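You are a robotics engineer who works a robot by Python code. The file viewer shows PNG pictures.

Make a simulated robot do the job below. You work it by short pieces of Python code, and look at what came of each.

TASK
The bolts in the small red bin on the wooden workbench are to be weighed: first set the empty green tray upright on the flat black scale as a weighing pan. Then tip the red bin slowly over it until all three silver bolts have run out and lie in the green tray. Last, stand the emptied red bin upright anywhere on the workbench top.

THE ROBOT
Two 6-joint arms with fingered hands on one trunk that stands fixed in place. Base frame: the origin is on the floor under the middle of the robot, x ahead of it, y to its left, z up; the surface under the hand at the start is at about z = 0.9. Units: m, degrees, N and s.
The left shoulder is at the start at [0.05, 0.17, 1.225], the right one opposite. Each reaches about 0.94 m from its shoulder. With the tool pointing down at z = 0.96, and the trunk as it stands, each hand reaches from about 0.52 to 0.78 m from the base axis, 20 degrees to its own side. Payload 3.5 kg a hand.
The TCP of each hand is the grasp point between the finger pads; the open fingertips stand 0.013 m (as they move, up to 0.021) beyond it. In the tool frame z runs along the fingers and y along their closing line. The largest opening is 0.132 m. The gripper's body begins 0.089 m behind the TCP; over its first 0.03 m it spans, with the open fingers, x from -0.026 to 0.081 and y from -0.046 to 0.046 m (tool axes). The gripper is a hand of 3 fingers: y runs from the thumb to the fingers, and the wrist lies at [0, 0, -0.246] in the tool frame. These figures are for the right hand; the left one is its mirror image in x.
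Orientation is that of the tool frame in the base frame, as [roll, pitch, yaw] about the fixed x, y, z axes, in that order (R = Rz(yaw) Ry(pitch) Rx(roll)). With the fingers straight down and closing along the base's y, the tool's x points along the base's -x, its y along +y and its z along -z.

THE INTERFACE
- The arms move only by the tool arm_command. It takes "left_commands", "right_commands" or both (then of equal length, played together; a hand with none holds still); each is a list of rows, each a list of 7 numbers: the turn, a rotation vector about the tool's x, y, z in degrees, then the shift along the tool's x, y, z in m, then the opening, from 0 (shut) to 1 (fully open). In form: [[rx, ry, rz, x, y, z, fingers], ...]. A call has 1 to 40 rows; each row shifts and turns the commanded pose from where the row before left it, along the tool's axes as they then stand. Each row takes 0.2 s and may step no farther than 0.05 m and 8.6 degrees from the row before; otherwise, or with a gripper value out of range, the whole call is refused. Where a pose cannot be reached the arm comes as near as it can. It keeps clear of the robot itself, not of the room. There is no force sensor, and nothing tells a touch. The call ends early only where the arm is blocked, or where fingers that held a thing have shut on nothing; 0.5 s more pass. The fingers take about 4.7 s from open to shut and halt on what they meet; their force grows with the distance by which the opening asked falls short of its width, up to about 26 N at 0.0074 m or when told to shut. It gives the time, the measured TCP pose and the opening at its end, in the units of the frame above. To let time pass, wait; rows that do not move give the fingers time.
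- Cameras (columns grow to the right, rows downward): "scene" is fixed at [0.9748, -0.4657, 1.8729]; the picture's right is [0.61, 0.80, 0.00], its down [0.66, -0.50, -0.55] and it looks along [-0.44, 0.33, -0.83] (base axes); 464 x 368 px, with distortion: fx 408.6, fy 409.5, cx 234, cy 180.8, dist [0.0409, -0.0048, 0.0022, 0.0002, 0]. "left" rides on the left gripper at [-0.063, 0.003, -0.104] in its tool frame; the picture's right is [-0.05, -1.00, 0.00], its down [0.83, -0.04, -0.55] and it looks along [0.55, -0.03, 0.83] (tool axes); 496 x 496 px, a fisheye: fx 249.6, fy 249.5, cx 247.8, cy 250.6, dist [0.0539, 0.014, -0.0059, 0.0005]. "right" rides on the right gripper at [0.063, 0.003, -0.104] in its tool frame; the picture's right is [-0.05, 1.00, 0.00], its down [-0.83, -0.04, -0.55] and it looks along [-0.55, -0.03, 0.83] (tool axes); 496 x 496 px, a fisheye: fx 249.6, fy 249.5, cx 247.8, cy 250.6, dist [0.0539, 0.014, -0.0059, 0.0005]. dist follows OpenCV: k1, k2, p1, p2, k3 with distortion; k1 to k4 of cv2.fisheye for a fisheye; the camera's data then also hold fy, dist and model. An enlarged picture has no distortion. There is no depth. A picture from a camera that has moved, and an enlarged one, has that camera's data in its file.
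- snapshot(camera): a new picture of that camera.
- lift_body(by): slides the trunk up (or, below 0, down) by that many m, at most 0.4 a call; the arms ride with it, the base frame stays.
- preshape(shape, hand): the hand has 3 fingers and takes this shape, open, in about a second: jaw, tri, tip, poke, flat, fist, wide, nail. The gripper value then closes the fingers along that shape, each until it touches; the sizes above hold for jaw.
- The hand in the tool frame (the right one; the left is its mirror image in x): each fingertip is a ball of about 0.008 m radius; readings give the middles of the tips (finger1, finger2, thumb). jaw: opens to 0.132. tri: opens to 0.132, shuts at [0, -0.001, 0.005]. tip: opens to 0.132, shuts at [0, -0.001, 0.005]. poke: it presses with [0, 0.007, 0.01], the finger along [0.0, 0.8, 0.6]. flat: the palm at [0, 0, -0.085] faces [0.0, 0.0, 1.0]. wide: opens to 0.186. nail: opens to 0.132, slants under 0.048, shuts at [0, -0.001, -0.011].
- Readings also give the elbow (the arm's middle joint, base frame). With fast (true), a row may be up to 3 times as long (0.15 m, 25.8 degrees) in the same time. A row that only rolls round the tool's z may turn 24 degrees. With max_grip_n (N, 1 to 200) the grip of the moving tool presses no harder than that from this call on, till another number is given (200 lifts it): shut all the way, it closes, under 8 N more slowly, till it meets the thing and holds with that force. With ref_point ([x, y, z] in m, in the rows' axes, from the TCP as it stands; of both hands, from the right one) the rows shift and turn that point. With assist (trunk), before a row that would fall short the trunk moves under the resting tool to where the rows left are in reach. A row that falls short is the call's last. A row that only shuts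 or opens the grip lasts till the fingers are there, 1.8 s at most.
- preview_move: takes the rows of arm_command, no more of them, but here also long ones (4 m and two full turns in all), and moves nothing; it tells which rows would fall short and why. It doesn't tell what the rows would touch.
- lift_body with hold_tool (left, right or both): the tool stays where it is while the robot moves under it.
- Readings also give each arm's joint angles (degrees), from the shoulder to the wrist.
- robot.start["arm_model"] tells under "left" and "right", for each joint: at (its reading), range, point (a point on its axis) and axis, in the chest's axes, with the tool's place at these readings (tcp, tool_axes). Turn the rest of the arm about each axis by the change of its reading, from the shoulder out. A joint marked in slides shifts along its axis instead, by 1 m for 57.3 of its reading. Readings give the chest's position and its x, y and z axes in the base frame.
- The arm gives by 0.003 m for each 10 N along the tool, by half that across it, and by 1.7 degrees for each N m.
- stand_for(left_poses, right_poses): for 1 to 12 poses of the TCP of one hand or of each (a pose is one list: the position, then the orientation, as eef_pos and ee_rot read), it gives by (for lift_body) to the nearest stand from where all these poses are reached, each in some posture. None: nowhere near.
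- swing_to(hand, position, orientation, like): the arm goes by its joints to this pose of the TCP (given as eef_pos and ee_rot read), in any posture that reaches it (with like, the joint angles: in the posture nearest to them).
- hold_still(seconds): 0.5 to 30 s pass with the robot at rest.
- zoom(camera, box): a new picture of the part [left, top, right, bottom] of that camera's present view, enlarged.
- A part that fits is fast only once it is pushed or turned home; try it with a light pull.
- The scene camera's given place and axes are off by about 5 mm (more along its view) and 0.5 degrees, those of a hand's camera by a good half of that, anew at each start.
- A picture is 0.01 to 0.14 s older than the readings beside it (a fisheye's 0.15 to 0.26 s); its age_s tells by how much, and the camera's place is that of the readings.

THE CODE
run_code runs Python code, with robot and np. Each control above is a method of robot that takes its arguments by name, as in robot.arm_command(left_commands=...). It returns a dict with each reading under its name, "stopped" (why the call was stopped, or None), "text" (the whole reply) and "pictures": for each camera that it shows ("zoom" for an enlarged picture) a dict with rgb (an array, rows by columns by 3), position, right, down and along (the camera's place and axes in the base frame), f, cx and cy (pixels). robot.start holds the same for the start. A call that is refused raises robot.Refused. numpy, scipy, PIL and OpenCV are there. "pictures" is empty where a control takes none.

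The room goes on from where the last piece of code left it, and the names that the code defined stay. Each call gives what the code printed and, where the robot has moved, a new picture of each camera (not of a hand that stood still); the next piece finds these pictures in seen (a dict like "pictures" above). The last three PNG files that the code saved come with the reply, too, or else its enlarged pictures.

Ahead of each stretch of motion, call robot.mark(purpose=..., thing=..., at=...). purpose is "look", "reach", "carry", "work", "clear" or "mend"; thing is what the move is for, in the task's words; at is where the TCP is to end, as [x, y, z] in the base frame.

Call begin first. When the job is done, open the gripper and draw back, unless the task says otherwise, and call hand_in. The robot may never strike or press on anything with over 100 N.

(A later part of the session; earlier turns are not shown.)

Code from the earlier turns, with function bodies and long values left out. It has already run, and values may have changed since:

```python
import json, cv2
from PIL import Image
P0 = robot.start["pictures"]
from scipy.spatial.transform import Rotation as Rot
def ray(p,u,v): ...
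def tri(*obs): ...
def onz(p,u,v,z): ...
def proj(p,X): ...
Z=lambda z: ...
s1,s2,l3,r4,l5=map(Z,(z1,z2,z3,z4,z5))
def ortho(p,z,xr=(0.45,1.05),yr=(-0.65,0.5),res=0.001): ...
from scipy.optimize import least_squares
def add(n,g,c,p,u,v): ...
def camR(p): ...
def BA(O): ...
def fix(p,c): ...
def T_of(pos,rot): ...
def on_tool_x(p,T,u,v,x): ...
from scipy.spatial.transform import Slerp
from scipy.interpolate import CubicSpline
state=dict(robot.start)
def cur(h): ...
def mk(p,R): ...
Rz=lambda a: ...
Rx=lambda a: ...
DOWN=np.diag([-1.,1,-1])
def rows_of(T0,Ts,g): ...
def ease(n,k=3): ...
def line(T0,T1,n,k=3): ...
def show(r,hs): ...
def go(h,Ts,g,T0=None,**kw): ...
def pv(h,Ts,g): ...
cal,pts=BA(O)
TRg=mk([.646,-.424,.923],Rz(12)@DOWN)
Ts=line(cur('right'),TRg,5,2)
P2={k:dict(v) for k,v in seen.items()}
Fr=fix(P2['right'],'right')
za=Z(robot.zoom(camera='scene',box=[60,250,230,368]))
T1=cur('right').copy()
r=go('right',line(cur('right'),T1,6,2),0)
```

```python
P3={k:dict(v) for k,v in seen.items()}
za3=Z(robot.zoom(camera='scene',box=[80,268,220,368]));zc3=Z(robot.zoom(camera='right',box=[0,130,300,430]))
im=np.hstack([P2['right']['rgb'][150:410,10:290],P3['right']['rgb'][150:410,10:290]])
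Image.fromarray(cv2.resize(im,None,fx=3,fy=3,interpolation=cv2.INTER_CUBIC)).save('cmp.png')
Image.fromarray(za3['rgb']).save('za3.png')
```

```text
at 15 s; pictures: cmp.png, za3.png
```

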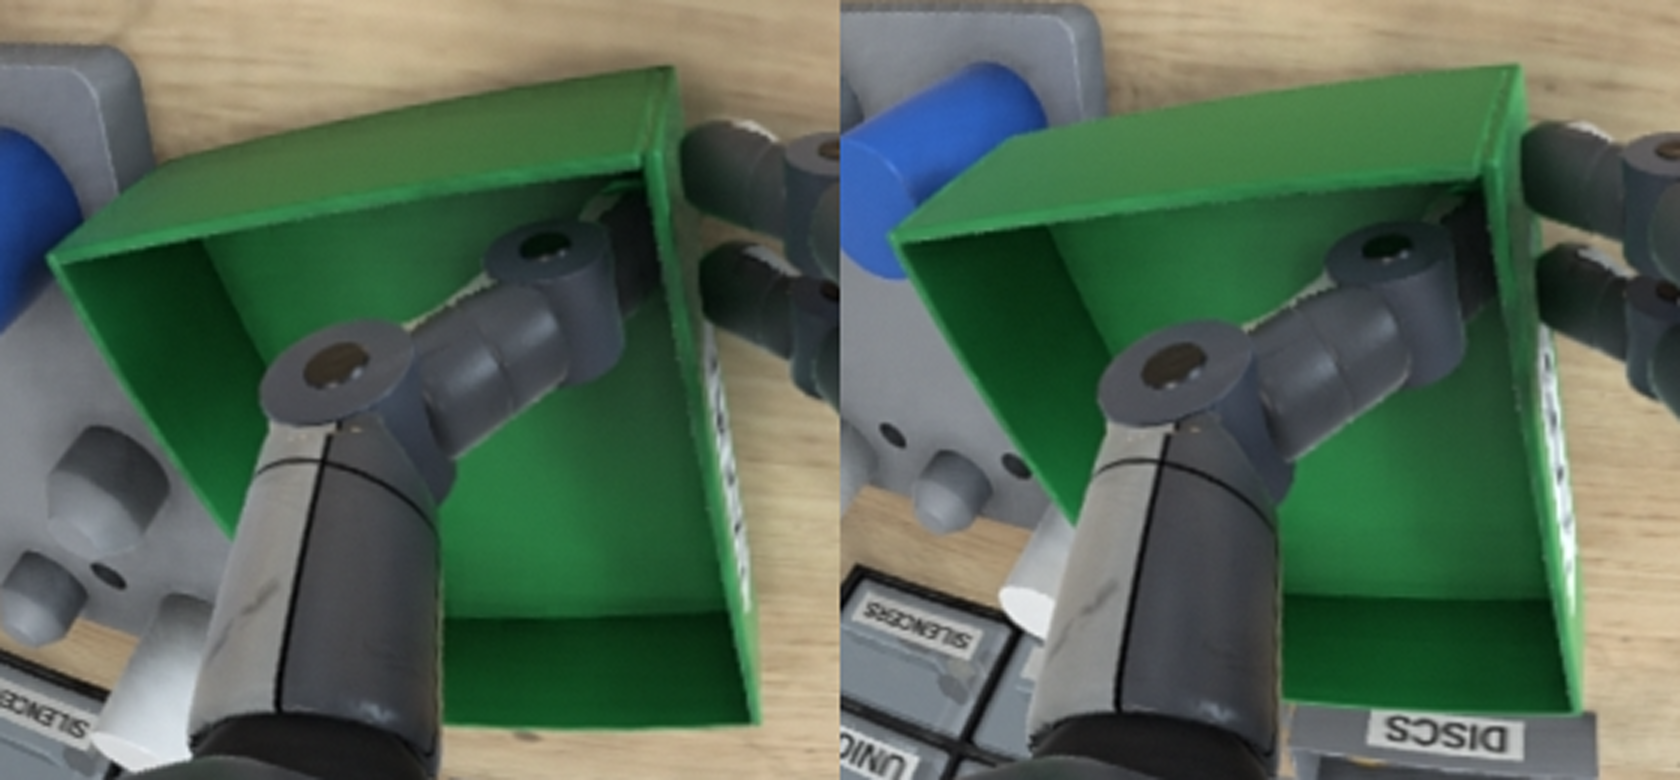

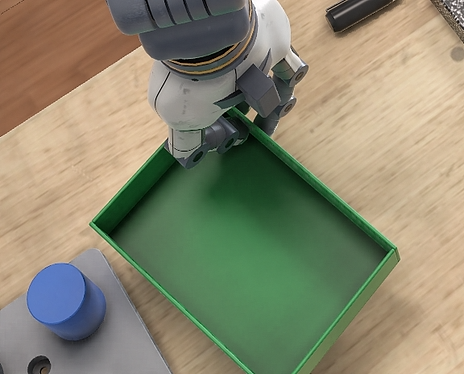

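```python
def fitbox(ob,x0):
    def res(x):
        R=Rot.from_euler('xyz',x[3:],degrees=True);r=[]
        for p,c,uv in ob:
            o,d=ray(p,*uv);X=x[:3]+R.apply(c);r+=list(np.cross(X-o,d)/np.linalg.norm(X-o)**.5)
        return np.array(r)*1000
    S=least_squares(res,x0);return S.x,S.cost
H=.035;a,b=.08,.055
def c3(u,v,off=0): return (10+(u-off-1)/3,150+(v-1)/3)
F2,F3=fix(P2['right'],'right'),fix(P3['right'],'right')
x2,c2=fitbox([(F2,[-a,-b,H],c3(47,256)),(F2,[-a,b,H],c3(660,152)),(F2,[a,b,H],c3(762,723)),(F2,[-a,b,0],c3(674,65)),(F2,[-a,-b,0],c3(160,165)),(fix(za,'scene'),[-a,-b,H],(143,277)),(fix(za,'scene'),[a,b,H],(385,295))],[.72,-.46,.9,0,0,15])
x3,c3_=fitbox([(F3,[-a,-b,H],c3(887,234,840)),(F3,[-a,b,H],c3(1498,156,840)),(F3,[a,b,H],c3(1582,715,840)),(F3,[-a,b,0],c3(1520,63,840)),(F3,[-a,-b,0],c3(1008,139,840)),(fix(za3,'scene'),[-a,-b,H],(90,224)),(fix(za3,'scene'),[a,b,H],(398,248))],[.72,-.46,.96,0,0,15])
print(x2.round(4),c2);print(x3.round(4),c3_)
T2=T_of([0.6467, -0.4235, 0.9219],[180.0, -0.1, -167.9])
G2=np.linalg.inv(T2)@T_of(x2[:3],x2[3:]);G3=np.linalg.inv(cur('right'))@T_of(x3[:3],x3[3:])
L5=fix(l5,'left')
print('scale edges',[onz(L5,u,v,.9194) for u,v in [(113,140),(125,430),(150,94),(345,112),(375,150),(316,440),(160,459),(280,466)]])
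for G in(G2,G3):
    T=mk([.686,.053,.918],np.eye(3))@np.linalg.inv(G);print(T[:3,3].round(4),Rot.from_matrix(T[:3,:3]).as_euler('xyz',degrees=True).round(1))
```

```text
[ 0.7156 -0.4608  0.9037  0.9521  0.7237 16.0117] 33.40457860608584
[ 0.7078 -0.4561  0.9593  3.2125  2.1709 14.3128] 14.043846438351444
scale edges [array([0.793 , 0.1353, 0.9194]), array([0.6177, 0.1377, 0.9194]), array([0.8135, 0.1115, 0.9194]), array([ 0.8122, -0.0081,  0.9194]), array([ 0.797 , -0.0312,  0.9194]), array([ 0.6178, -0.0303,  0.9194]), array([0.5941, 0.1074, 0.9194]), array([ 0.5933, -0.0021,  0.9194])]
[0.6298 0.1082 0.9346] [-179.1    0.7  176.1]
[0.629  0.1074 0.9346] [-176.9    2.2  177.9]
at 15 s; pictures: none, as the robot has not moved
```

```python
def curve(T0,via,T1,n,k=3,rf=1.0):
    W=np.array([T0[:3,3],*via,T1[:3,3]]);s=np.r_[0,np.cumsum(np.linalg.norm(np.diff(W,axis=0),axis=1))];s/=s[-1]
    cs=CubicSpline(s,W,bc_type='natural');sl=Slerp([0,1],Rot.from_matrix([T0[:3,:3],T1[:3,:3]]))
    return [mk(cs(u),sl(min(u/rf,1)).as_matrix()) for u in ease(n,k)]
TRa=T_of([.629,.107,.962],[-178.5,1.5,177.9])
Ts=curve(cur('right'),[[.56,-.34,.994],[.51,-.22,.995],[.51,-.08,.995],[.56,.04,.985]],TRa,26,4,.4)
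print(np.array([T[:3,3] for T in Ts]).round(3)[::2])
pv('right',Ts,0)
```

```text
[[ 0.635 -0.414  0.982]
 [ 0.61  -0.392  0.987]
 [ 0.572 -0.355  0.993]
 [ 0.542 -0.312  0.995]
 [ 0.521 -0.262  0.995]
 [ 0.508 -0.21   0.995]
 [ 0.503 -0.157  0.995]
 [ 0.506 -0.103  0.995]
 [ 0.517 -0.051  0.994]
 [ 0.536 -0.     0.991]
 [ 0.563  0.044  0.984]
 [ 0.599  0.082  0.972]
 [ 0.624  0.103  0.964]]
every row is in reach
right fingertips at the last pose, as now bent (base frame): [[0.62, 0.112, 0.958], [0.644, 0.112, 0.958], [0.632, 0.098, 0.959]]
at 15 s; pictures: scene
```

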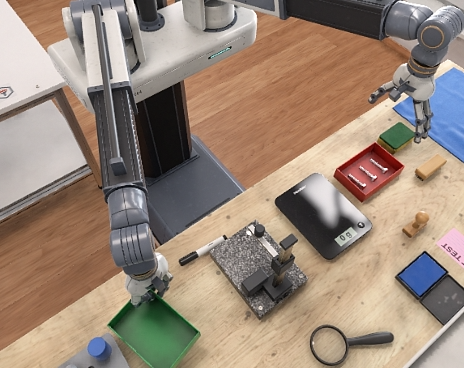

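```python
robot.mark(purpose="carry",thing="empty green tray",at=[.629,.107,.938])
r=go('right',Ts,0)
```

```text
t 20.9 stopped None
right [0.6311, 0.1072, 0.9631] [-178.6, 2.0, 177.7] 0.0 [-26.3, 88.8, 0.0, 12.5, -2.1, -87.7, -61.3] [[0.0112, 0.0037, 0.0045], [-0.0125, 0.004, 0.0048], [0.0, -0.0102, 0.0042]]
chest [0.0014, -0.0002, 1.2244]
at 21 s; pictures: scene, right
```

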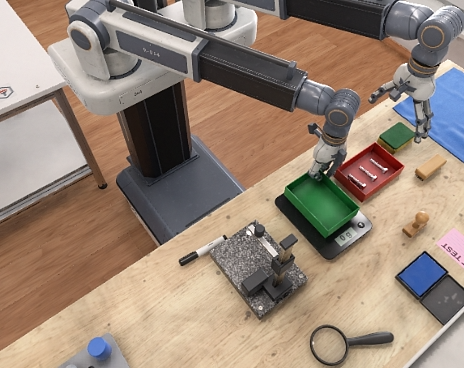

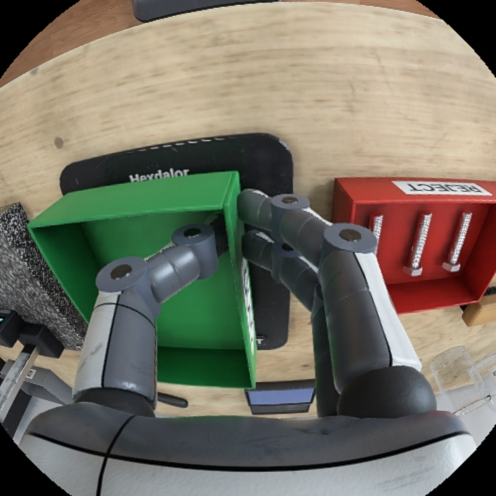

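```python
P4={k:dict(v) for k,v in seen.items()};F4=fix(P4['right'],'right')
zs=Z(robot.zoom(camera='scene',box=[265,160,385,265]))
print('scale',[onz(F4,u,v,.9194) for u,v in [(85,159),(245,133),(293,170),(288,335),(60,185)]])
x4,c4=fitbox([(F4,[-a,-b,H],(26,225)),(F4,[-a,b,H],(229,202)),(F4,[a,b,H],(255,387)),(F4,[-a,b,0],(238,171))],[.68,.05,.94,0,0,0]);print(x4.round(4),c4)
print('bin',[onz(F4,u,v,.9416) for u,v in [(352,196)]],onz(F4,334,179,.903), 'knot',onz(F4,59,143,.903),pts['A'])
```

```text
scale [array([0.5917, 0.0051, 0.9194]), array([0.593 , 0.1121, 0.9194]), array([0.6174, 0.1388, 0.9194]), array([0.7825, 0.1361, 0.9194]), array([ 0.6052, -0.0255,  0.9194])]
[ 0.6867  0.0518  0.9443  1.6287  0.4953 -0.7371] 3.0222332443787225
bin [array([0.6264, 0.1691, 0.9416])] [0.6304 0.1698 0.903 ] knot [ 0.5768 -0.027   0.903 ] [ 0.5772 -0.0304  0.903 ]
at 21 s; pictures: 052_zoom.png
```

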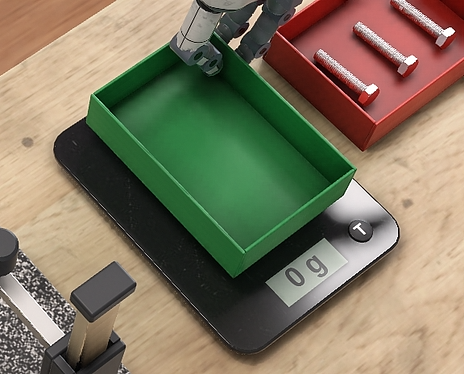

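```python
TRd=T_of([.630,.108,.9385],[-178.5,1.7,177.9])
r=go('right',line(cur('right'),TRd,5,2),0)
zs=Z(robot.zoom(camera='scene',box=[265,160,385,265]))
```

```text
t 22.2 stopped None
right [0.6311, 0.108, 0.9405] [-178.8, 1.7, 177.7] 0.0 [-26.3, 86.6, 0.0, 12.6, -2.0, -85.7, -61.2] [[0.0112, 0.0037, 0.0045], [-0.0125, 0.004, 0.0048], [-0.0001, -0.0104, 0.0027]]
chest [0.0013, -0.0002, 1.2245]
at 22 s; pictures: scene, right, 054_zoom.png
```

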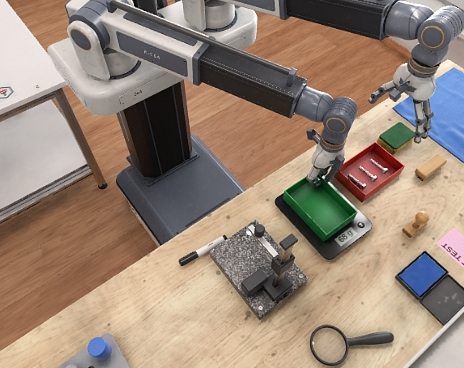

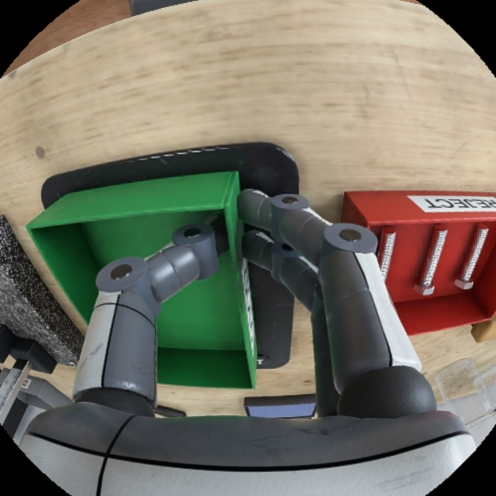

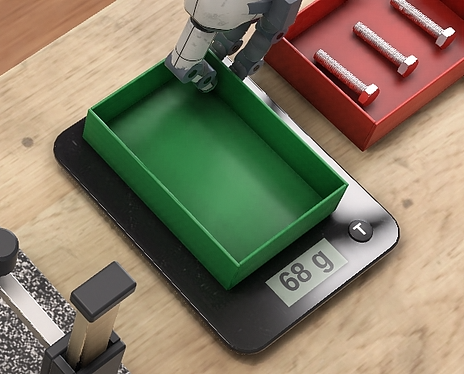

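```python
TRk=mk([.52,-.25,1.09],Rz(40)@DOWN)
robot.mark(purpose="clear",thing="empty green tray",at=TRk[:3,3].tolist())
T0=cur('right');p=T0[:3,3]
up=[mk(p+[0,0,dz],T0[:3,:3]) for dz in(.008,.024,.046)]
Ts=curve(up[-1],[p+[-.015,-.012,.085],[.56,0,1.075],[.525,-.14,1.09]],TRk,14,2)
r=go('right',[T0]+up+Ts,[.18]*4+list(np.linspace(.24,1,14)))
zs=Z(robot.zoom(camera='scene',box=[265,160,385,265]))
```

```text
t 27.1 stopped None
right [0.5197, -0.2502, 1.0904] [-179.9, -0.2, -140.2] 0.1321 [9.6, 103.4, 0.0, 3.9, -0.2, -103.4, -139.5] [[0.0117, 0.0739, 0.005], [-0.0118, 0.074, 0.0055], [-0.0005, -0.075, 0.0039]]
chest [0.0011, -0.0007, 1.2244]
at 27 s; pictures: scene, right, 057_zoom.png
```

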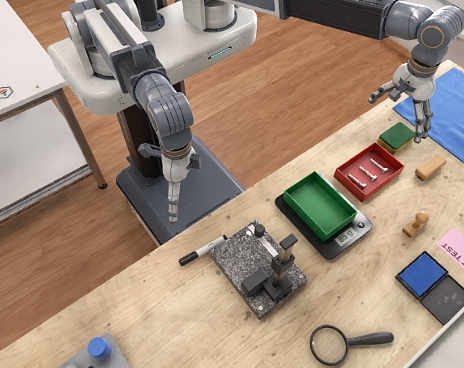

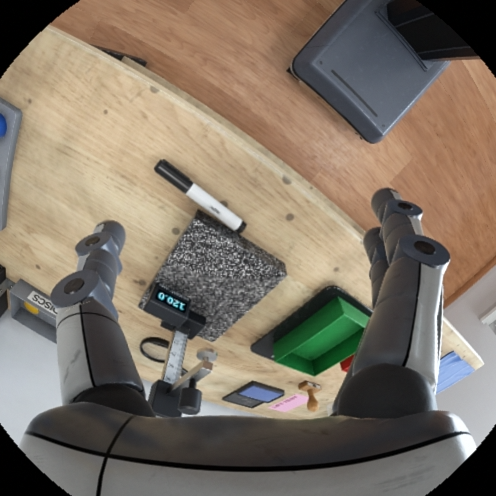

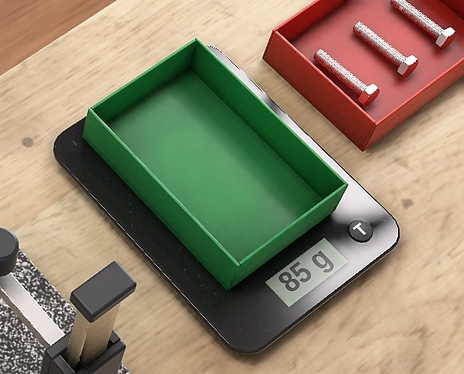

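```python
ZS=fix(zs,'scene');tp=np.array([onz(ZS,u,v,.9548) for u,v in [(88,109),(196,39),(348,183),(238,263)]]);print(tp,tp.mean(0))
print('bin',onz(ZS,273,29,.9416),onz(ZS,375,124,.9416))
zh=Z(robot.zoom(camera='scene',box=[355,20,464,150]))
ZH=fix(zh,'scene');TL=cur('left');im=cv2.resize(zh['rgb'],None,fx=2,fy=2,interpolation=cv2.INTER_CUBIC)
for q in [(-.063,.003,-.104),(-.081,0,-.089),(-.081,0,-.119),(-.081,0,-.149),(0,0,-.246),(0,-.0755,.004),(.012,.074,.005),(-.012,.074,.005)]:
    u,v=proj(ZH,TL[:3,:3]@np.array(q)+TL[:3,3])[0];cv2.circle(im,(int(2*u),int(2*v)),3,(255,0,0),-1)
Image.fromarray(im).save('hand.png')
```

```text
[[ 6.040e-01  3.000e-04  9.548e-01]
 [ 6.064e-01  1.085e-01  9.548e-01]
 [ 7.646e-01  1.081e-01  9.548e-01]
 [ 7.622e-01 -2.000e-04  9.548e-01]] [0.6843   0.054175 0.9548  ]
bin [0.6306 0.1715 0.9416] [0.7388 0.17   0.9416]
at 27 s; pictures: hand.png
```

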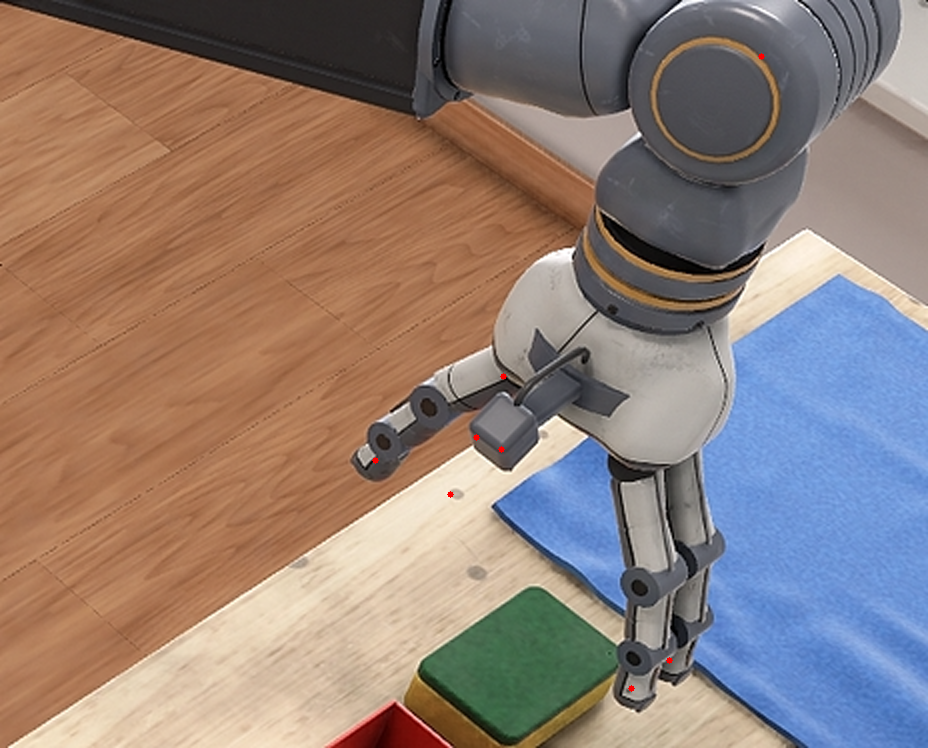

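```python
RG=Rx(40)@Rz(-90)@DOWN
TLg=mk([.6855,.256,.928],RG);TLp=mk([.6855,.259,.975],RG)
robot.mark(purpose="reach",thing="small red bin",at=TLg[:3,3].tolist())
r=go('left',line(cur('left'),TLp,9),1)
```

```text
t 30.2 stopped None
left [0.6864, 0.2584, 0.976] [179.9, -39.5, 90.0] 0.1319 [-6.2, 84.8, 0.0, 12.6, -39.4, -89.6, 8.0] [[-0.0128, 0.0734, 0.0046], [0.0119, 0.0744, 0.0043], [-0.0004, -0.0755, 0.0037]]
chest [0.0003, 0.0002, 1.2244]
at 30 s; pictures: scene, left
```

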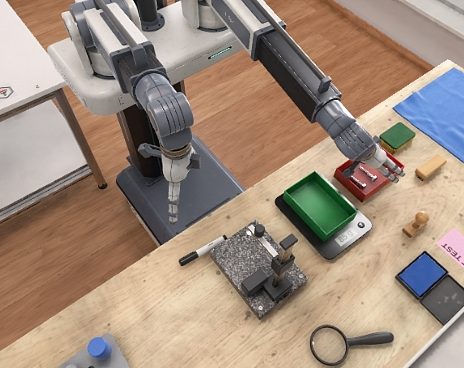

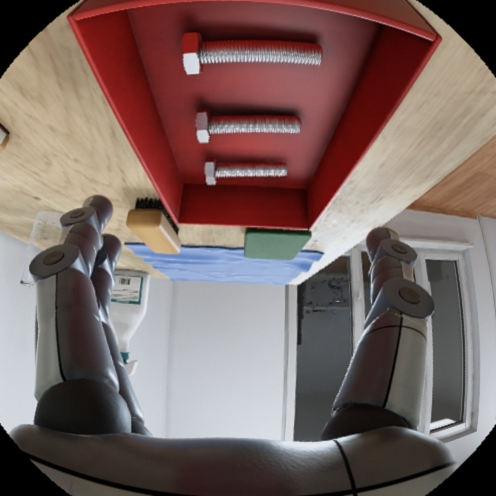

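```python
P5={k:dict(v) for k,v in seen.items()}
HB=.039
for F in (P5['left'],fix(P5['left'],'left')):
    x5,c5=fitbox([(F,[b,-a,HB],(68,15)),(F,[-b,-a,HB],(442,38)),(F,[-b,a,HB],(310,228)),(F,[b,a,HB],(176,224))],[.685,.25,.9,0,0,0]);print(x5.round(4),c5)
    TL=cur('left');print(proj(F,[TL[:3,:3]@np.array(q)+TL[:3,3] for q in state['left_fingertips']]).round(0))
```

```text
[ 0.6891  0.2467  0.9005 -0.0069 -1.0768 -0.5049] 1.4245956345443507
[[108. 211.]
 [116. 250.]
 [384. 244.]]
[ 0.6867  0.2485  0.9009  0.0325 -0.92   -0.3742] 1.4245956345225135
[[103. 209.]
 [111. 249.]
 [382. 242.]]
at 30 s; pictures: none, as the robot has not moved
```

```python
TLg=mk([.6865,.256,.9275],RG)
r=go('left',line(cur('left'),TLg,5,2)+[TLg]*4,[1]*5+[.94,.88,.84,.81])
zs=Z(robot.zoom(camera='scene',box=[315,120,425,230]))
```

```text
t 33.0 stopped None
left [0.6848, 0.256, 0.9265] [-180.0, -40.3, 89.7] 0.1139 [-6.5, 80.4, 0.0, 13.0, -40.1, -86.6, 11.1] [[-0.011, 0.0612, 0.0066], [0.0116, 0.0613, 0.0065], [-0.0002, -0.06, 0.0066]]
chest [0.0003, 0.0003, 1.2244]
at 33 s; pictures: scene, left, 063_zoom.png
```

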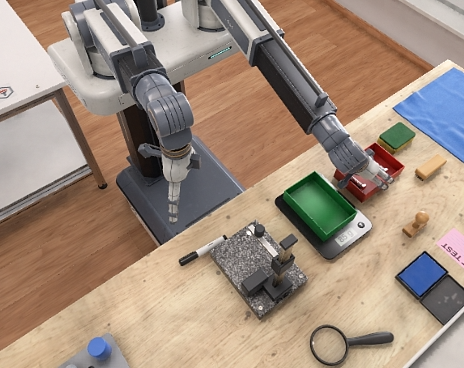

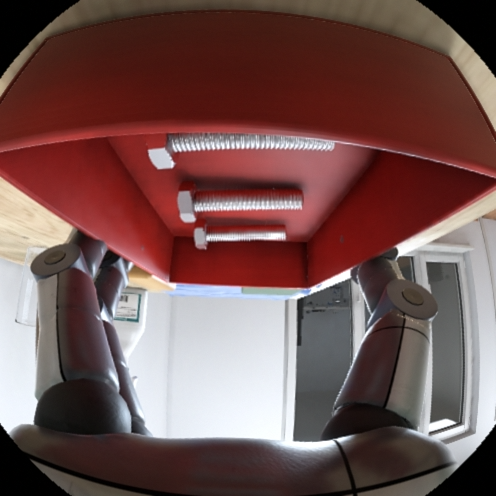

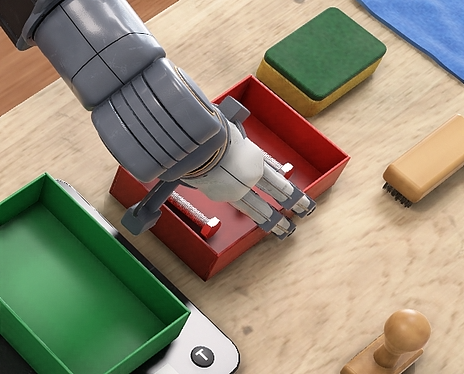

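```python
print(r['text'])
P6={k:dict(v) for k,v in seen.items()}
zt=Z(robot.zoom(camera='left',box=[290,170,450,330]));zf=Z(robot.zoom(camera='left',box=[25,160,195,330]))
F=fix(P6['left'],'left')
x6,c6=fitbox([(F,[b,-a,0],(46,39)),(F,[-b,-a,0],(449,55)),(F,[-b,a,HB],(309,288)),(F,[b,a,HB],(167,283))],[.685,.25,.9,0,0,0]);print(x6.round(4),c6)
TL=cur('left');print([(TL[:3,:3]@np.array(q)+TL[:3,3]).round(4) for q in state['left_fingertips']])
```

```text
time: 33.0
left_eef_pos: [0.6848, 0.256, 0.9265]
left_ee_rot: [-180.0, -40.3, 89.7]
left_gripper_width: 0.1139
left_shape: jaw
left_fingertips: [[-0.011, 0.0612, 0.0066], [0.0116, 0.0613, 0.0065], [-0.0002, -0.06, 0.0066]]
left_joint angles: [-6.5, 80.4, 0.0, 13.0, -40.1, -86.6, 11.1]
left_elbow: [0.5867, 0.1103, 1.1357]
right_eef_pos: [0.5194, -0.2502, 1.0907]
right_ee_rot: [-180.0, -0.2, -140.1]
right_gripper_width: 0.1321
right_shape: jaw
right_fingertips: [[0.0117, 0.0739, 0.005], [-0.0117, 0.0737, 0.0059], [-0.0005, -0.075, 0.0039]]
right_joint angles: [9.6, 103.5, 0.0, 4.0, -0.1, -103.5, -139.5]
right_elbow: [0.4259, -0.2341, 1.316]
left joints allow a turn about the tool's z of: [180.0, -160.0]
trunk travel left (down, up): [-0.71, 0.0]
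chest position: [0.0003, 0.0003, 1.2244]
chest axes: [[1.0, 0.0, -0.0011], [0.0, 1.0, 0.0001], [0.0011, -0.0001, 1.0]]
[ 0.6886  0.2494  0.9016  0.3777 -0.1091  0.0464] 3.984338101132149
[array([0.746 , 0.2516, 0.9144]), array([0.7462, 0.2687, 0.929 ]), array([0.6248, 0.2604, 0.9213])]
at 33 s; pictures: 065_zoom.png, 066_zoom.png
```

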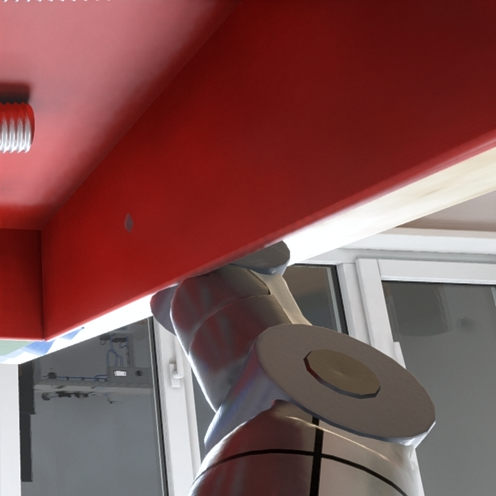

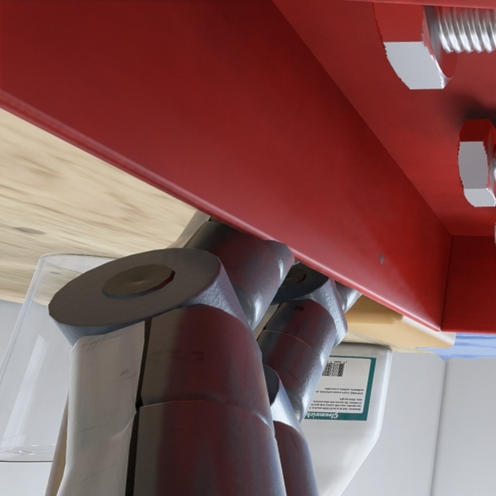

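```python
from scipy.interpolate import PchipInterpolator
TB0=mk([.6862,.2492,.9013],np.eye(3));TLgrasp=cur('left')
GB=np.linalg.inv(TLgrasp)@TB0
Cc=np.array([0,.08,0])
ths=[10,20,35,60,90,110,120,135]
Cy=PchipInterpolator(ths,[.10,.075,.055,.032,.015,.010,.006,.006]);Cz=PchipInterpolator(ths,[.975,.970,.967,.962,.949,.960,.967,.978])
def binpose(th,x=.6845):
    R=Rx(-th);return mk(np.array([x,Cy(th),Cz(th)])-R@Cc,R)
def tool(th): return binpose(th)@np.linalg.inv(GB)
for th in ths:
    T=tool(th);f=lambda q:(T[:3,:3]@np.array(q)+T[:3,3]).round(3)
    print(th,'tcp',f([0,0,0]),'wrist',f([0,0,-.246]),'cam',f([-.081,0,-.115]),'lip',(binpose(th)@[0,.0775,.039,1])[:3].round(3))
T1=TLgrasp.copy();T1[2,3]+=.05
pv('left',[T1]+[tool(t) for t in np.arange(10,136,5)],.81)
robot.mark(purpose="carry",thing="small red bin",at=tool(10)[:3,3].tolist())
r=go('left',line(cur('left'),T1,6,2),.81)
```

```text
10 tcp [0.683 0.032 1.013] wrist [ 0.682 -0.092  1.225] cam [ 0.682 -0.096  1.071] lip [0.684 0.104 1.014]
20 tcp [0.683 0.015 1.019] wrist [ 0.682 -0.071  1.249] cam [ 0.682 -0.101  1.098] lip [0.684 0.086 1.008]
35 tcp [0.683 0.009 1.03 ] wrist [ 0.682 -0.013  1.275] cam [ 0.682 -0.082  1.137] lip [0.684 0.075 1.   ]
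60 tcp [0.683 0.017 1.038] wrist [0.682 0.1   1.27 ] cam [ 0.682 -0.02   1.174] lip [0.684 0.065 0.984]
90 tcp [0.683 0.04  1.022] wrist [0.682 0.228 1.181] cam [0.682 0.076 1.158] lip [0.684 0.054 0.951]
110 tcp [0.683 0.059 1.02 ] wrist [0.682 0.289 1.106] cam [0.682 0.138 1.136] lip [0.684 0.048 0.949]
120 tcp [0.683 0.064 1.018] wrist [0.682 0.306 1.062] cam [0.682 0.163 1.118] lip [0.684 0.041 0.95 ]
135 tcp [0.683 0.076 1.012] wrist [0.682 0.321 0.992] cam [0.682 0.197 1.083] lip [0.684 0.035 0.952]
every row is in reach
left fingertips at the last pose, as now bent (base frame): [[0.747, 0.07, 1.025], [0.746, 0.068, 1.001], [0.625, 0.069, 1.013]]
t 34.6 stopped None
left [0.6865, 0.256, 0.9782] [-179.9, -40.3, 89.7] 0.1123 [-6.6, 84.8, 0.0, 12.7, -40.0, -90.1, 8.2] [[-0.0126, 0.0619, 0.006], [0.0116, 0.0613, 0.0065], [0.0003, -0.0611, 0.0063]]
chest [0.0004, 0.0003, 1.2244]
at 35 s; pictures: scene, left
```

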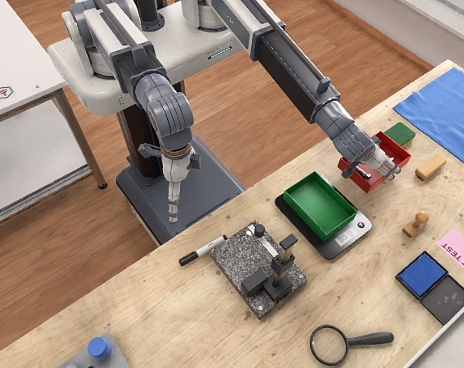

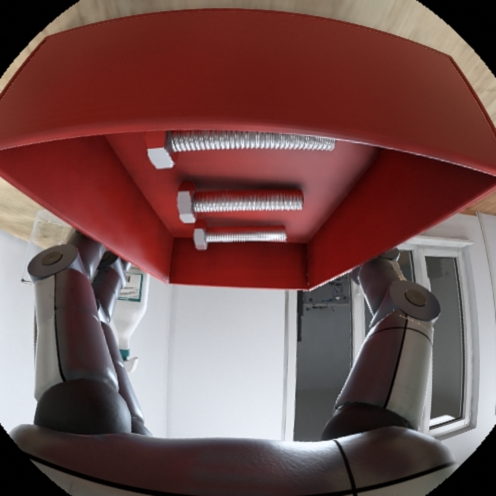

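```python
Ts=curve(cur('left'),[[.686,.235,1.003],[.685,.15,1.014]],tool(10),14,4)
r=go('left',Ts,.81)
robot.mark(purpose="work",thing="small red bin, tipped over the green tray",at=tool(120)[:3,3].tolist())
if r['stopped'] is None and r['left_gripper_width']>.109:
    r=go('left',[tool(10+50*s) for s in ease(24,3)],.81)
```

```text
t 37.8 stopped None
left [0.6836, 0.0315, 1.0118] [179.7, -30.3, 90.2] 0.1122 [-22.6, 90.0, 0.0, 15.1, -28.5, -101.0, 20.0] [[-0.0126, 0.0619, 0.006], [0.0115, 0.0628, 0.0063], [0.0003, -0.0611, 0.0063]]
chest [0.0004, -0.0001, 1.2244]
t 43.0 stopped None
left [0.6836, 0.0184, 1.0377] [179.9, 19.3, 89.7] 0.112 [-6.3, 94.2, 0.0, 12.4, 19.2, -91.8, 7.1] [[-0.0126, 0.0619, 0.006], [0.0115, 0.0628, 0.0063], [0.0003, -0.0611, 0.0063]]
chest [0.0004, 0.0001, 1.2244]
at 43 s; pictures: scene, left
```

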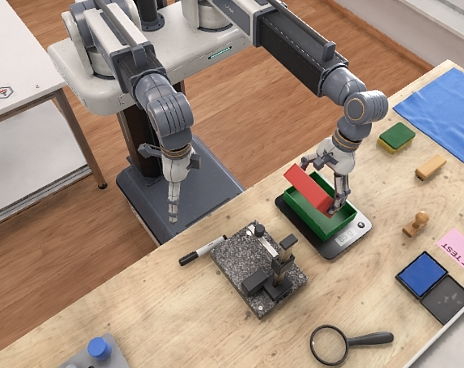

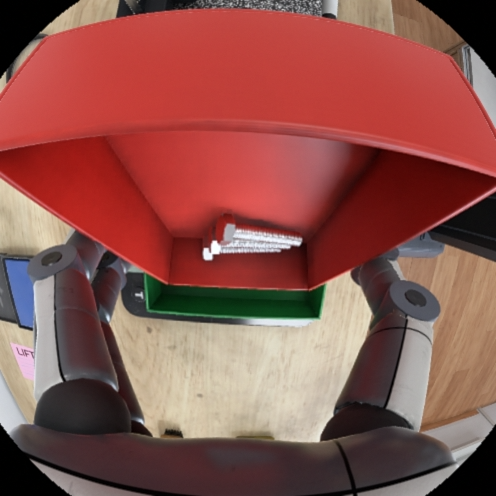

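```python
P7={k:dict(v) for k,v in seen.items()}
def overlay(p,TBin,name):
    im=cv2.resize(p['rgb'],None,fx=2,fy=2,interpolation=cv2.INTER_CUBIC)
    for q in [(sx*b,sy*a,z,1) for sx in(-1,1) for sy in(-1,1) for z in(0,HB)]:
        u,v=proj(p,(TBin@q)[:3])[0];cv2.circle(im,(int(2*u),int(2*v)),3,(0,0,255),-1)
    for q in tp:
        u,v=proj(p,q)[0];cv2.circle(im,(int(2*u),int(2*v)),3,(255,255,0),-1)
    Image.fromarray(im).save(name)
overlay(fix(Z(robot.zoom(camera='scene',box=[265,150,385,265])),'scene'),cur('left')@GB,'o1.png')
overlay(fix(Z(robot.zoom(camera='right',box=[250,280,380,410])),'right'),cur('left')@GB,'o2.png')
overlay(fix(Z(robot.zoom(camera='left',box=[130,160,340,370])),'left'),cur('left')@GB,'o3.png')
```

```text
at 43 s; pictures: o1.png, o2.png, o3.png
```

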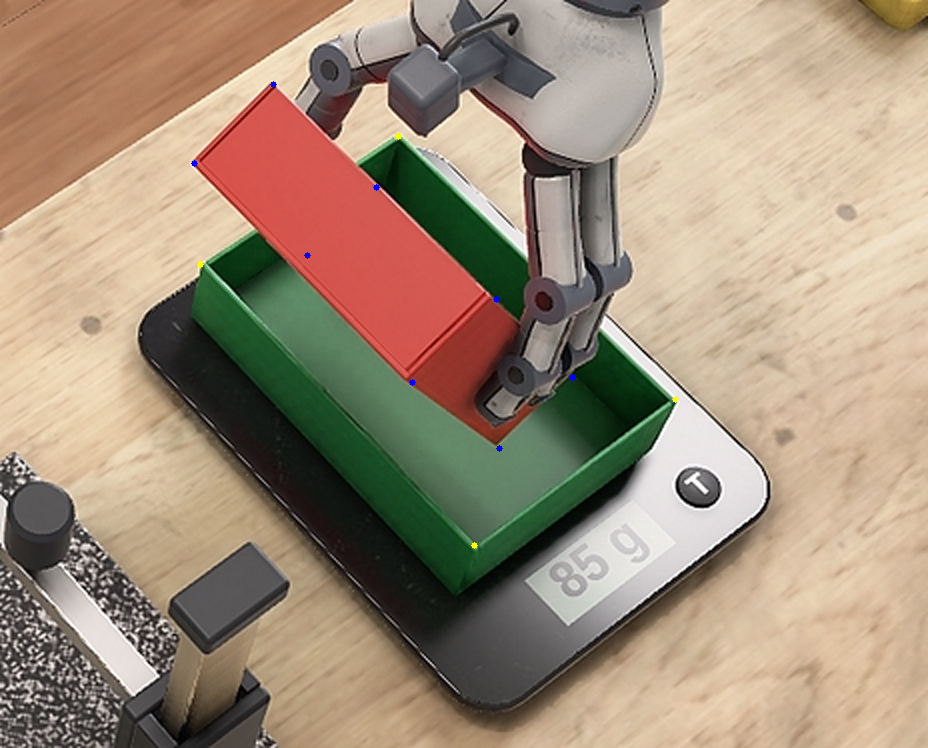

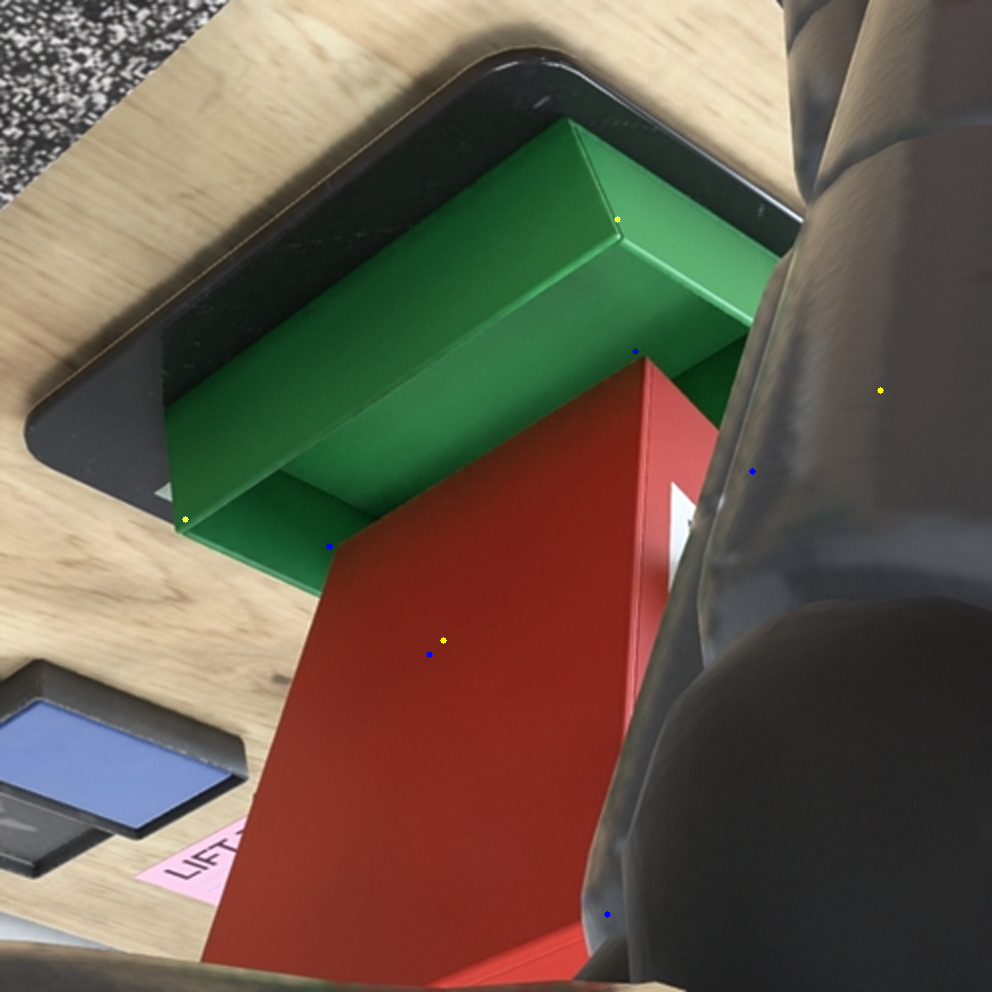

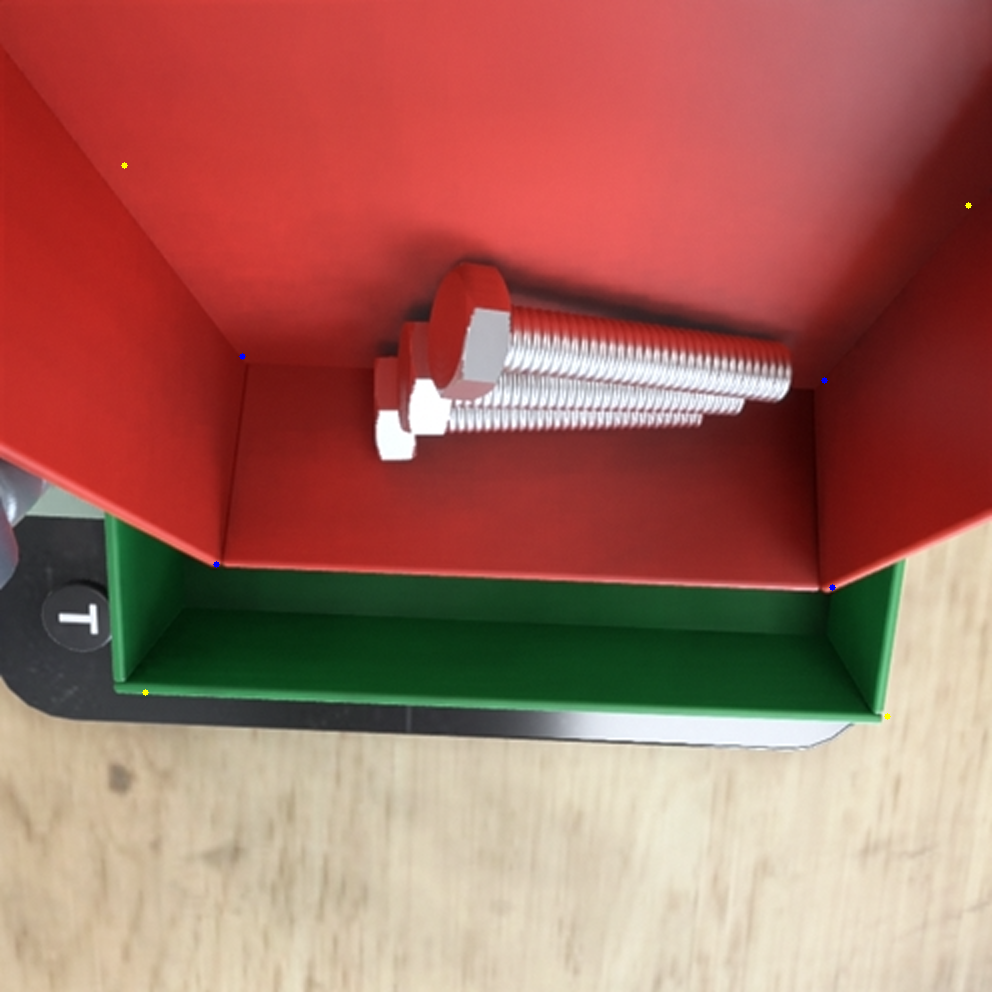

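```python
ths=[10,20,35,60,66,74,90,100,110,120,135]
Cy=PchipInterpolator(ths,[.10,.075,.055,.032,.024,.018,.013,.012,.010,.006,.006]);Cz=PchipInterpolator(ths,[.975,.970,.967,.962,.948,.940,.944,.953,.961,.968,.979])
r=go('left',[tool(60+60*s) for s in ease(38,3)],.81)
zs=Z(robot.zoom(camera='scene',box=[265,150,385,265]));zl=Z(robot.zoom(camera='left',box=[100,180,380,440]))
```

```text
t 50.9 stopped None
left [0.6825, 0.0625, 1.0187] [178.9, 80.0, 88.9] 0.1122 [12.2, 75.9, 0.0, 14.0, 77.3, -99.0, -16.4] [[-0.0126, 0.0619, 0.006], [0.0115, 0.0628, 0.0063], [0.0003, -0.0611, 0.0063]]
chest [0.0004, 0.0004, 1.2244]
at 51 s; pictures: scene, left, 077_zoom.png, 078_zoom.png
```

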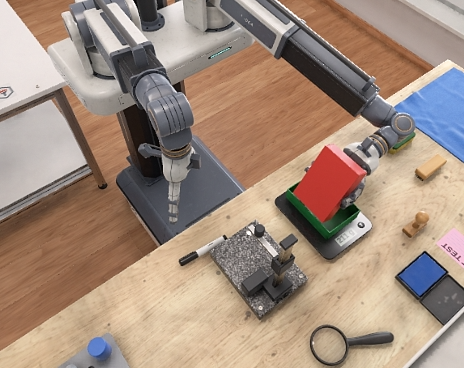

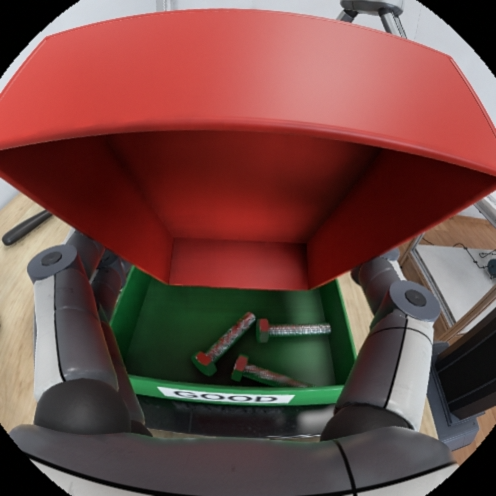

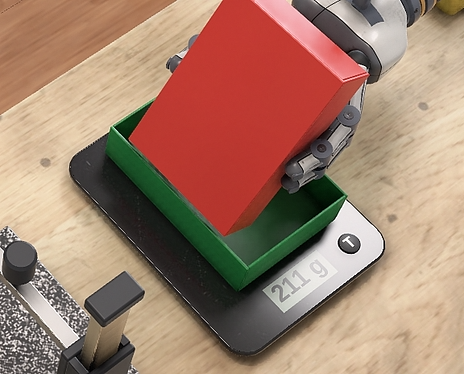

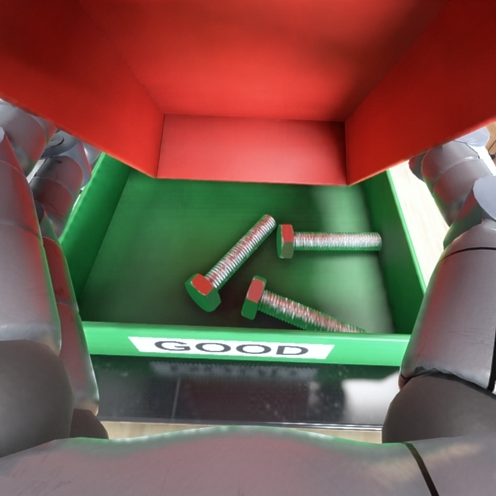

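```python
TLe=TLgrasp.copy();TLe[:3,3]=[.686,.257,.9265]
Ts=curve(cur('left'),[[.684,.082,1.056],[.685,.175,1.06],[.686,.246,1.005],[.686,.257,.96]],TLe,26,4,.78)
S=np.array([(0,y,z,1) for y in np.linspace(-.08,.08,33) for z in(0,HB)]).T
cl=[]
for T in Ts:
    W=(T@GB@S)[:3];W=np.c_[W,(T@[-.081,0,-.115,1])[:3]]
    dt=np.hypot(np.maximum(W[1]-.11,0),np.maximum(W[2]-.957,0)).min();ds=np.hypot(np.maximum(.355-W[1],0),np.maximum(W[2]-.937,0)).min()
    cl.append([*T[1:3,3],dt,ds,W[2].min(),W[1][W[2].argmin()]])
cl=np.array(cl);print(cl.round(3))
if cl[3:,2].min()>.008 and cl[:,3].min()>.015:
    robot.mark(purpose="carry",thing="emptied red bin",at=TLe[:3,3].tolist())
    r=go('left',Ts,.81)
```

```text
[[0.064 1.022 0.    0.271 0.951 0.041]
 [0.066 1.029 0.    0.282 0.957 0.047]
 [0.07  1.038 0.008 0.288 0.965 0.058]
 [0.077 1.05  0.018 0.283 0.975 0.073]
 [0.085 1.059 0.027 0.269 0.984 0.09 ]
 [0.095 1.065 0.035 0.252 0.992 0.109]
 [0.107 1.068 0.036 0.233 0.993 0.091]
 [0.121 1.07  0.036 0.214 0.993 0.113]
 [0.135 1.069 0.044 0.194 0.992 0.137]
 [0.15  1.067 0.06  0.175 0.99  0.161]
 [0.165 1.063 0.079 0.156 0.988 0.184]
 [0.179 1.058 0.093 0.14  0.986 0.207]
 [0.193 1.053 0.101 0.125 0.984 0.229]
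 [0.205 1.046 0.103 0.113 0.983 0.249]
 [0.217 1.039 0.099 0.098 0.981 0.268]
 [0.227 1.03  0.088 0.082 0.979 0.284]
 [0.236 1.021 0.073 0.068 0.976 0.299]
 [0.243 1.01  0.061 0.057 0.973 0.311]
 [0.249 0.999 0.055 0.048 0.97  0.321]
 [0.253 0.986 0.056 0.038 0.961 0.166]
 [0.256 0.973 0.052 0.028 0.948 0.169]
 [0.257 0.96  0.039 0.025 0.934 0.17 ]
 [0.257 0.946 0.027 0.024 0.921 0.171]
 [0.257 0.936 0.018 0.024 0.911 0.171]
 [0.257 0.93  0.014 0.025 0.905 0.17 ]
 [0.257 0.926 0.012 0.025 0.901 0.17 ]]
t 56.3 stopped None
left [0.6831, 0.2572, 0.9257] [-180.0, -40.3, 90.2] 0.1122 [-6.4, 80.3, 0.0, 13.0, -40.0, -86.7, 11.4] [[-0.0126, 0.0619, 0.006], [0.0115, 0.0628, 0.0063], [0.0003, -0.0611, 0.0063]]
chest [0.0001, 0.0001, 1.2245]
at 56 s; pictures: scene, left
```

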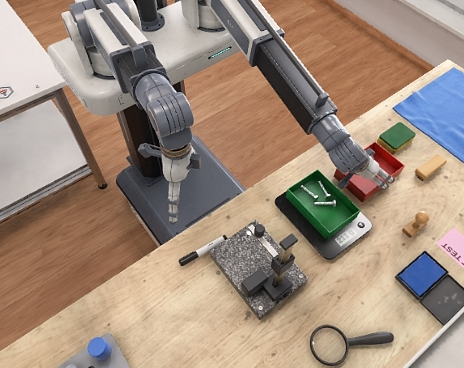

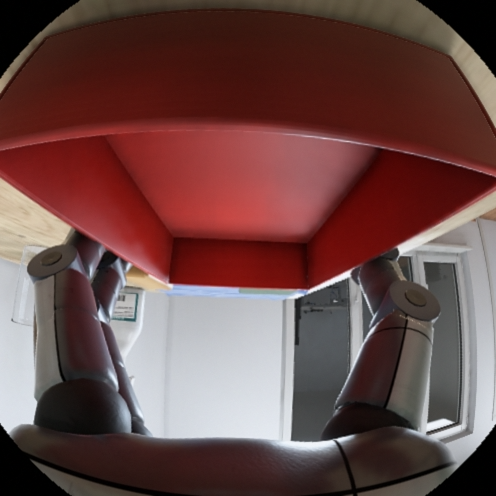

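```python
T0=cur('left');p=T0[:3,3];TLk=mk([.62,.28,1.10],Rz(-90)@DOWN)
robot.mark(purpose="clear",thing="emptied red bin",at=TLk[:3,3].tolist())
up=[mk(p+[0,.1*dz,dz],T0[:3,:3]) for dz in(.006,.02,.04)]
r=go('left',[T0]+up+curve(up[-1],[p+[-.006,.008,.075]],TLk,8,2),1)
zs=Z(robot.zoom(camera='scene',box=[265,160,385,265]));zw=Z(robot.zoom(camera='scene',box=[260,120,440,270]))
fin=robot.snapshot(camera='scene')['pictures']['scene']
Image.fromarray(cv2.resize(np.hstack([P0['scene']['rgb'],fin['rgb']]),None,fx=1.7,fy=1.7,interpolation=cv2.INTER_CUBIC)).save('ba.png')
Image.fromarray(np.hstack([zs['rgb'],zw['rgb']])).save('fin.png')
```

```text
t 60.1 stopped None
left [0.621, 0.28, 1.1006] [179.9, 0.2, 89.9] 0.1316 [11.1, 101.9, 0.0, 9.9, 0.3, -101.8, -11.2] [[-0.0126, 0.0745, 0.0053], [0.0116, 0.0732, 0.0058], [0.0008, -0.0751, 0.0055]]
chest [0.0002, 0.0004, 1.2244]
at 60 s; pictures: scene, left, ba.png, fin.png
```

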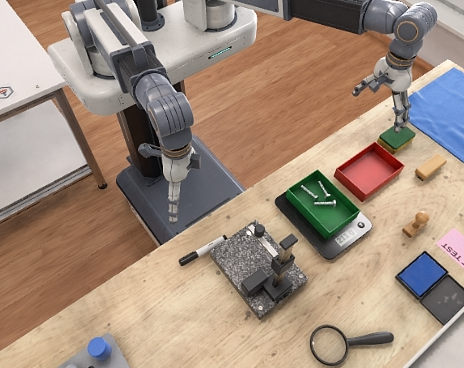

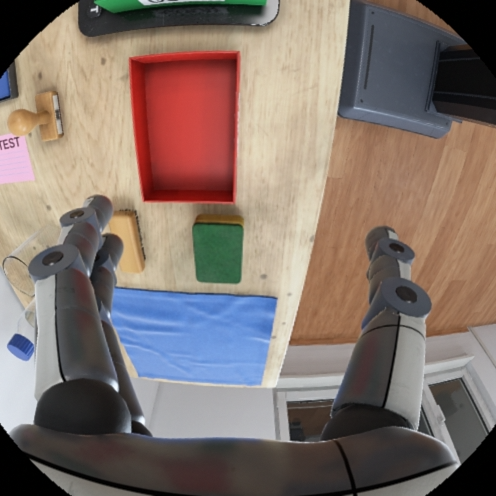

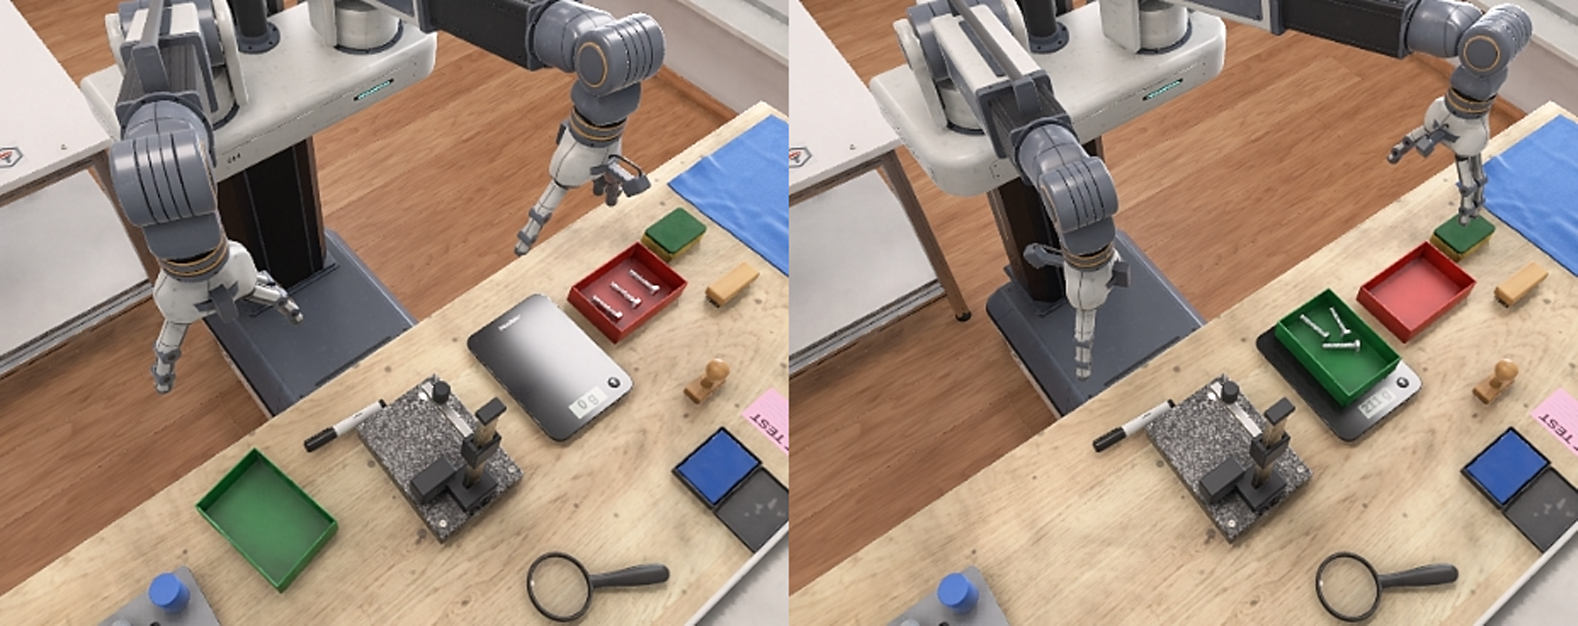

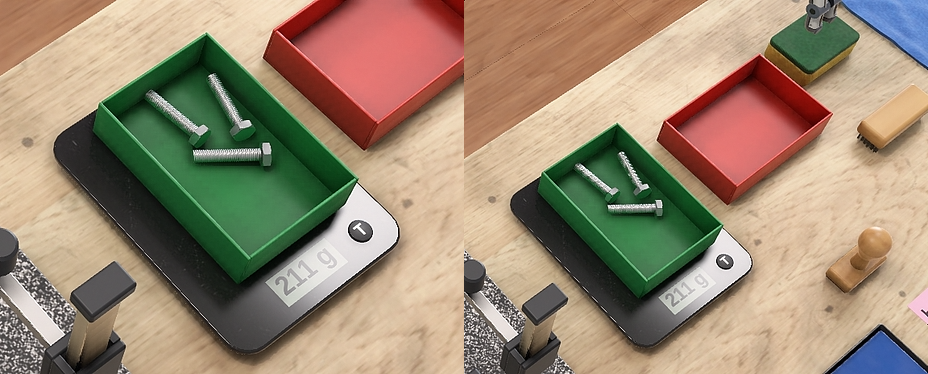

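Request:
hand_in()

```text
Handed in.
```

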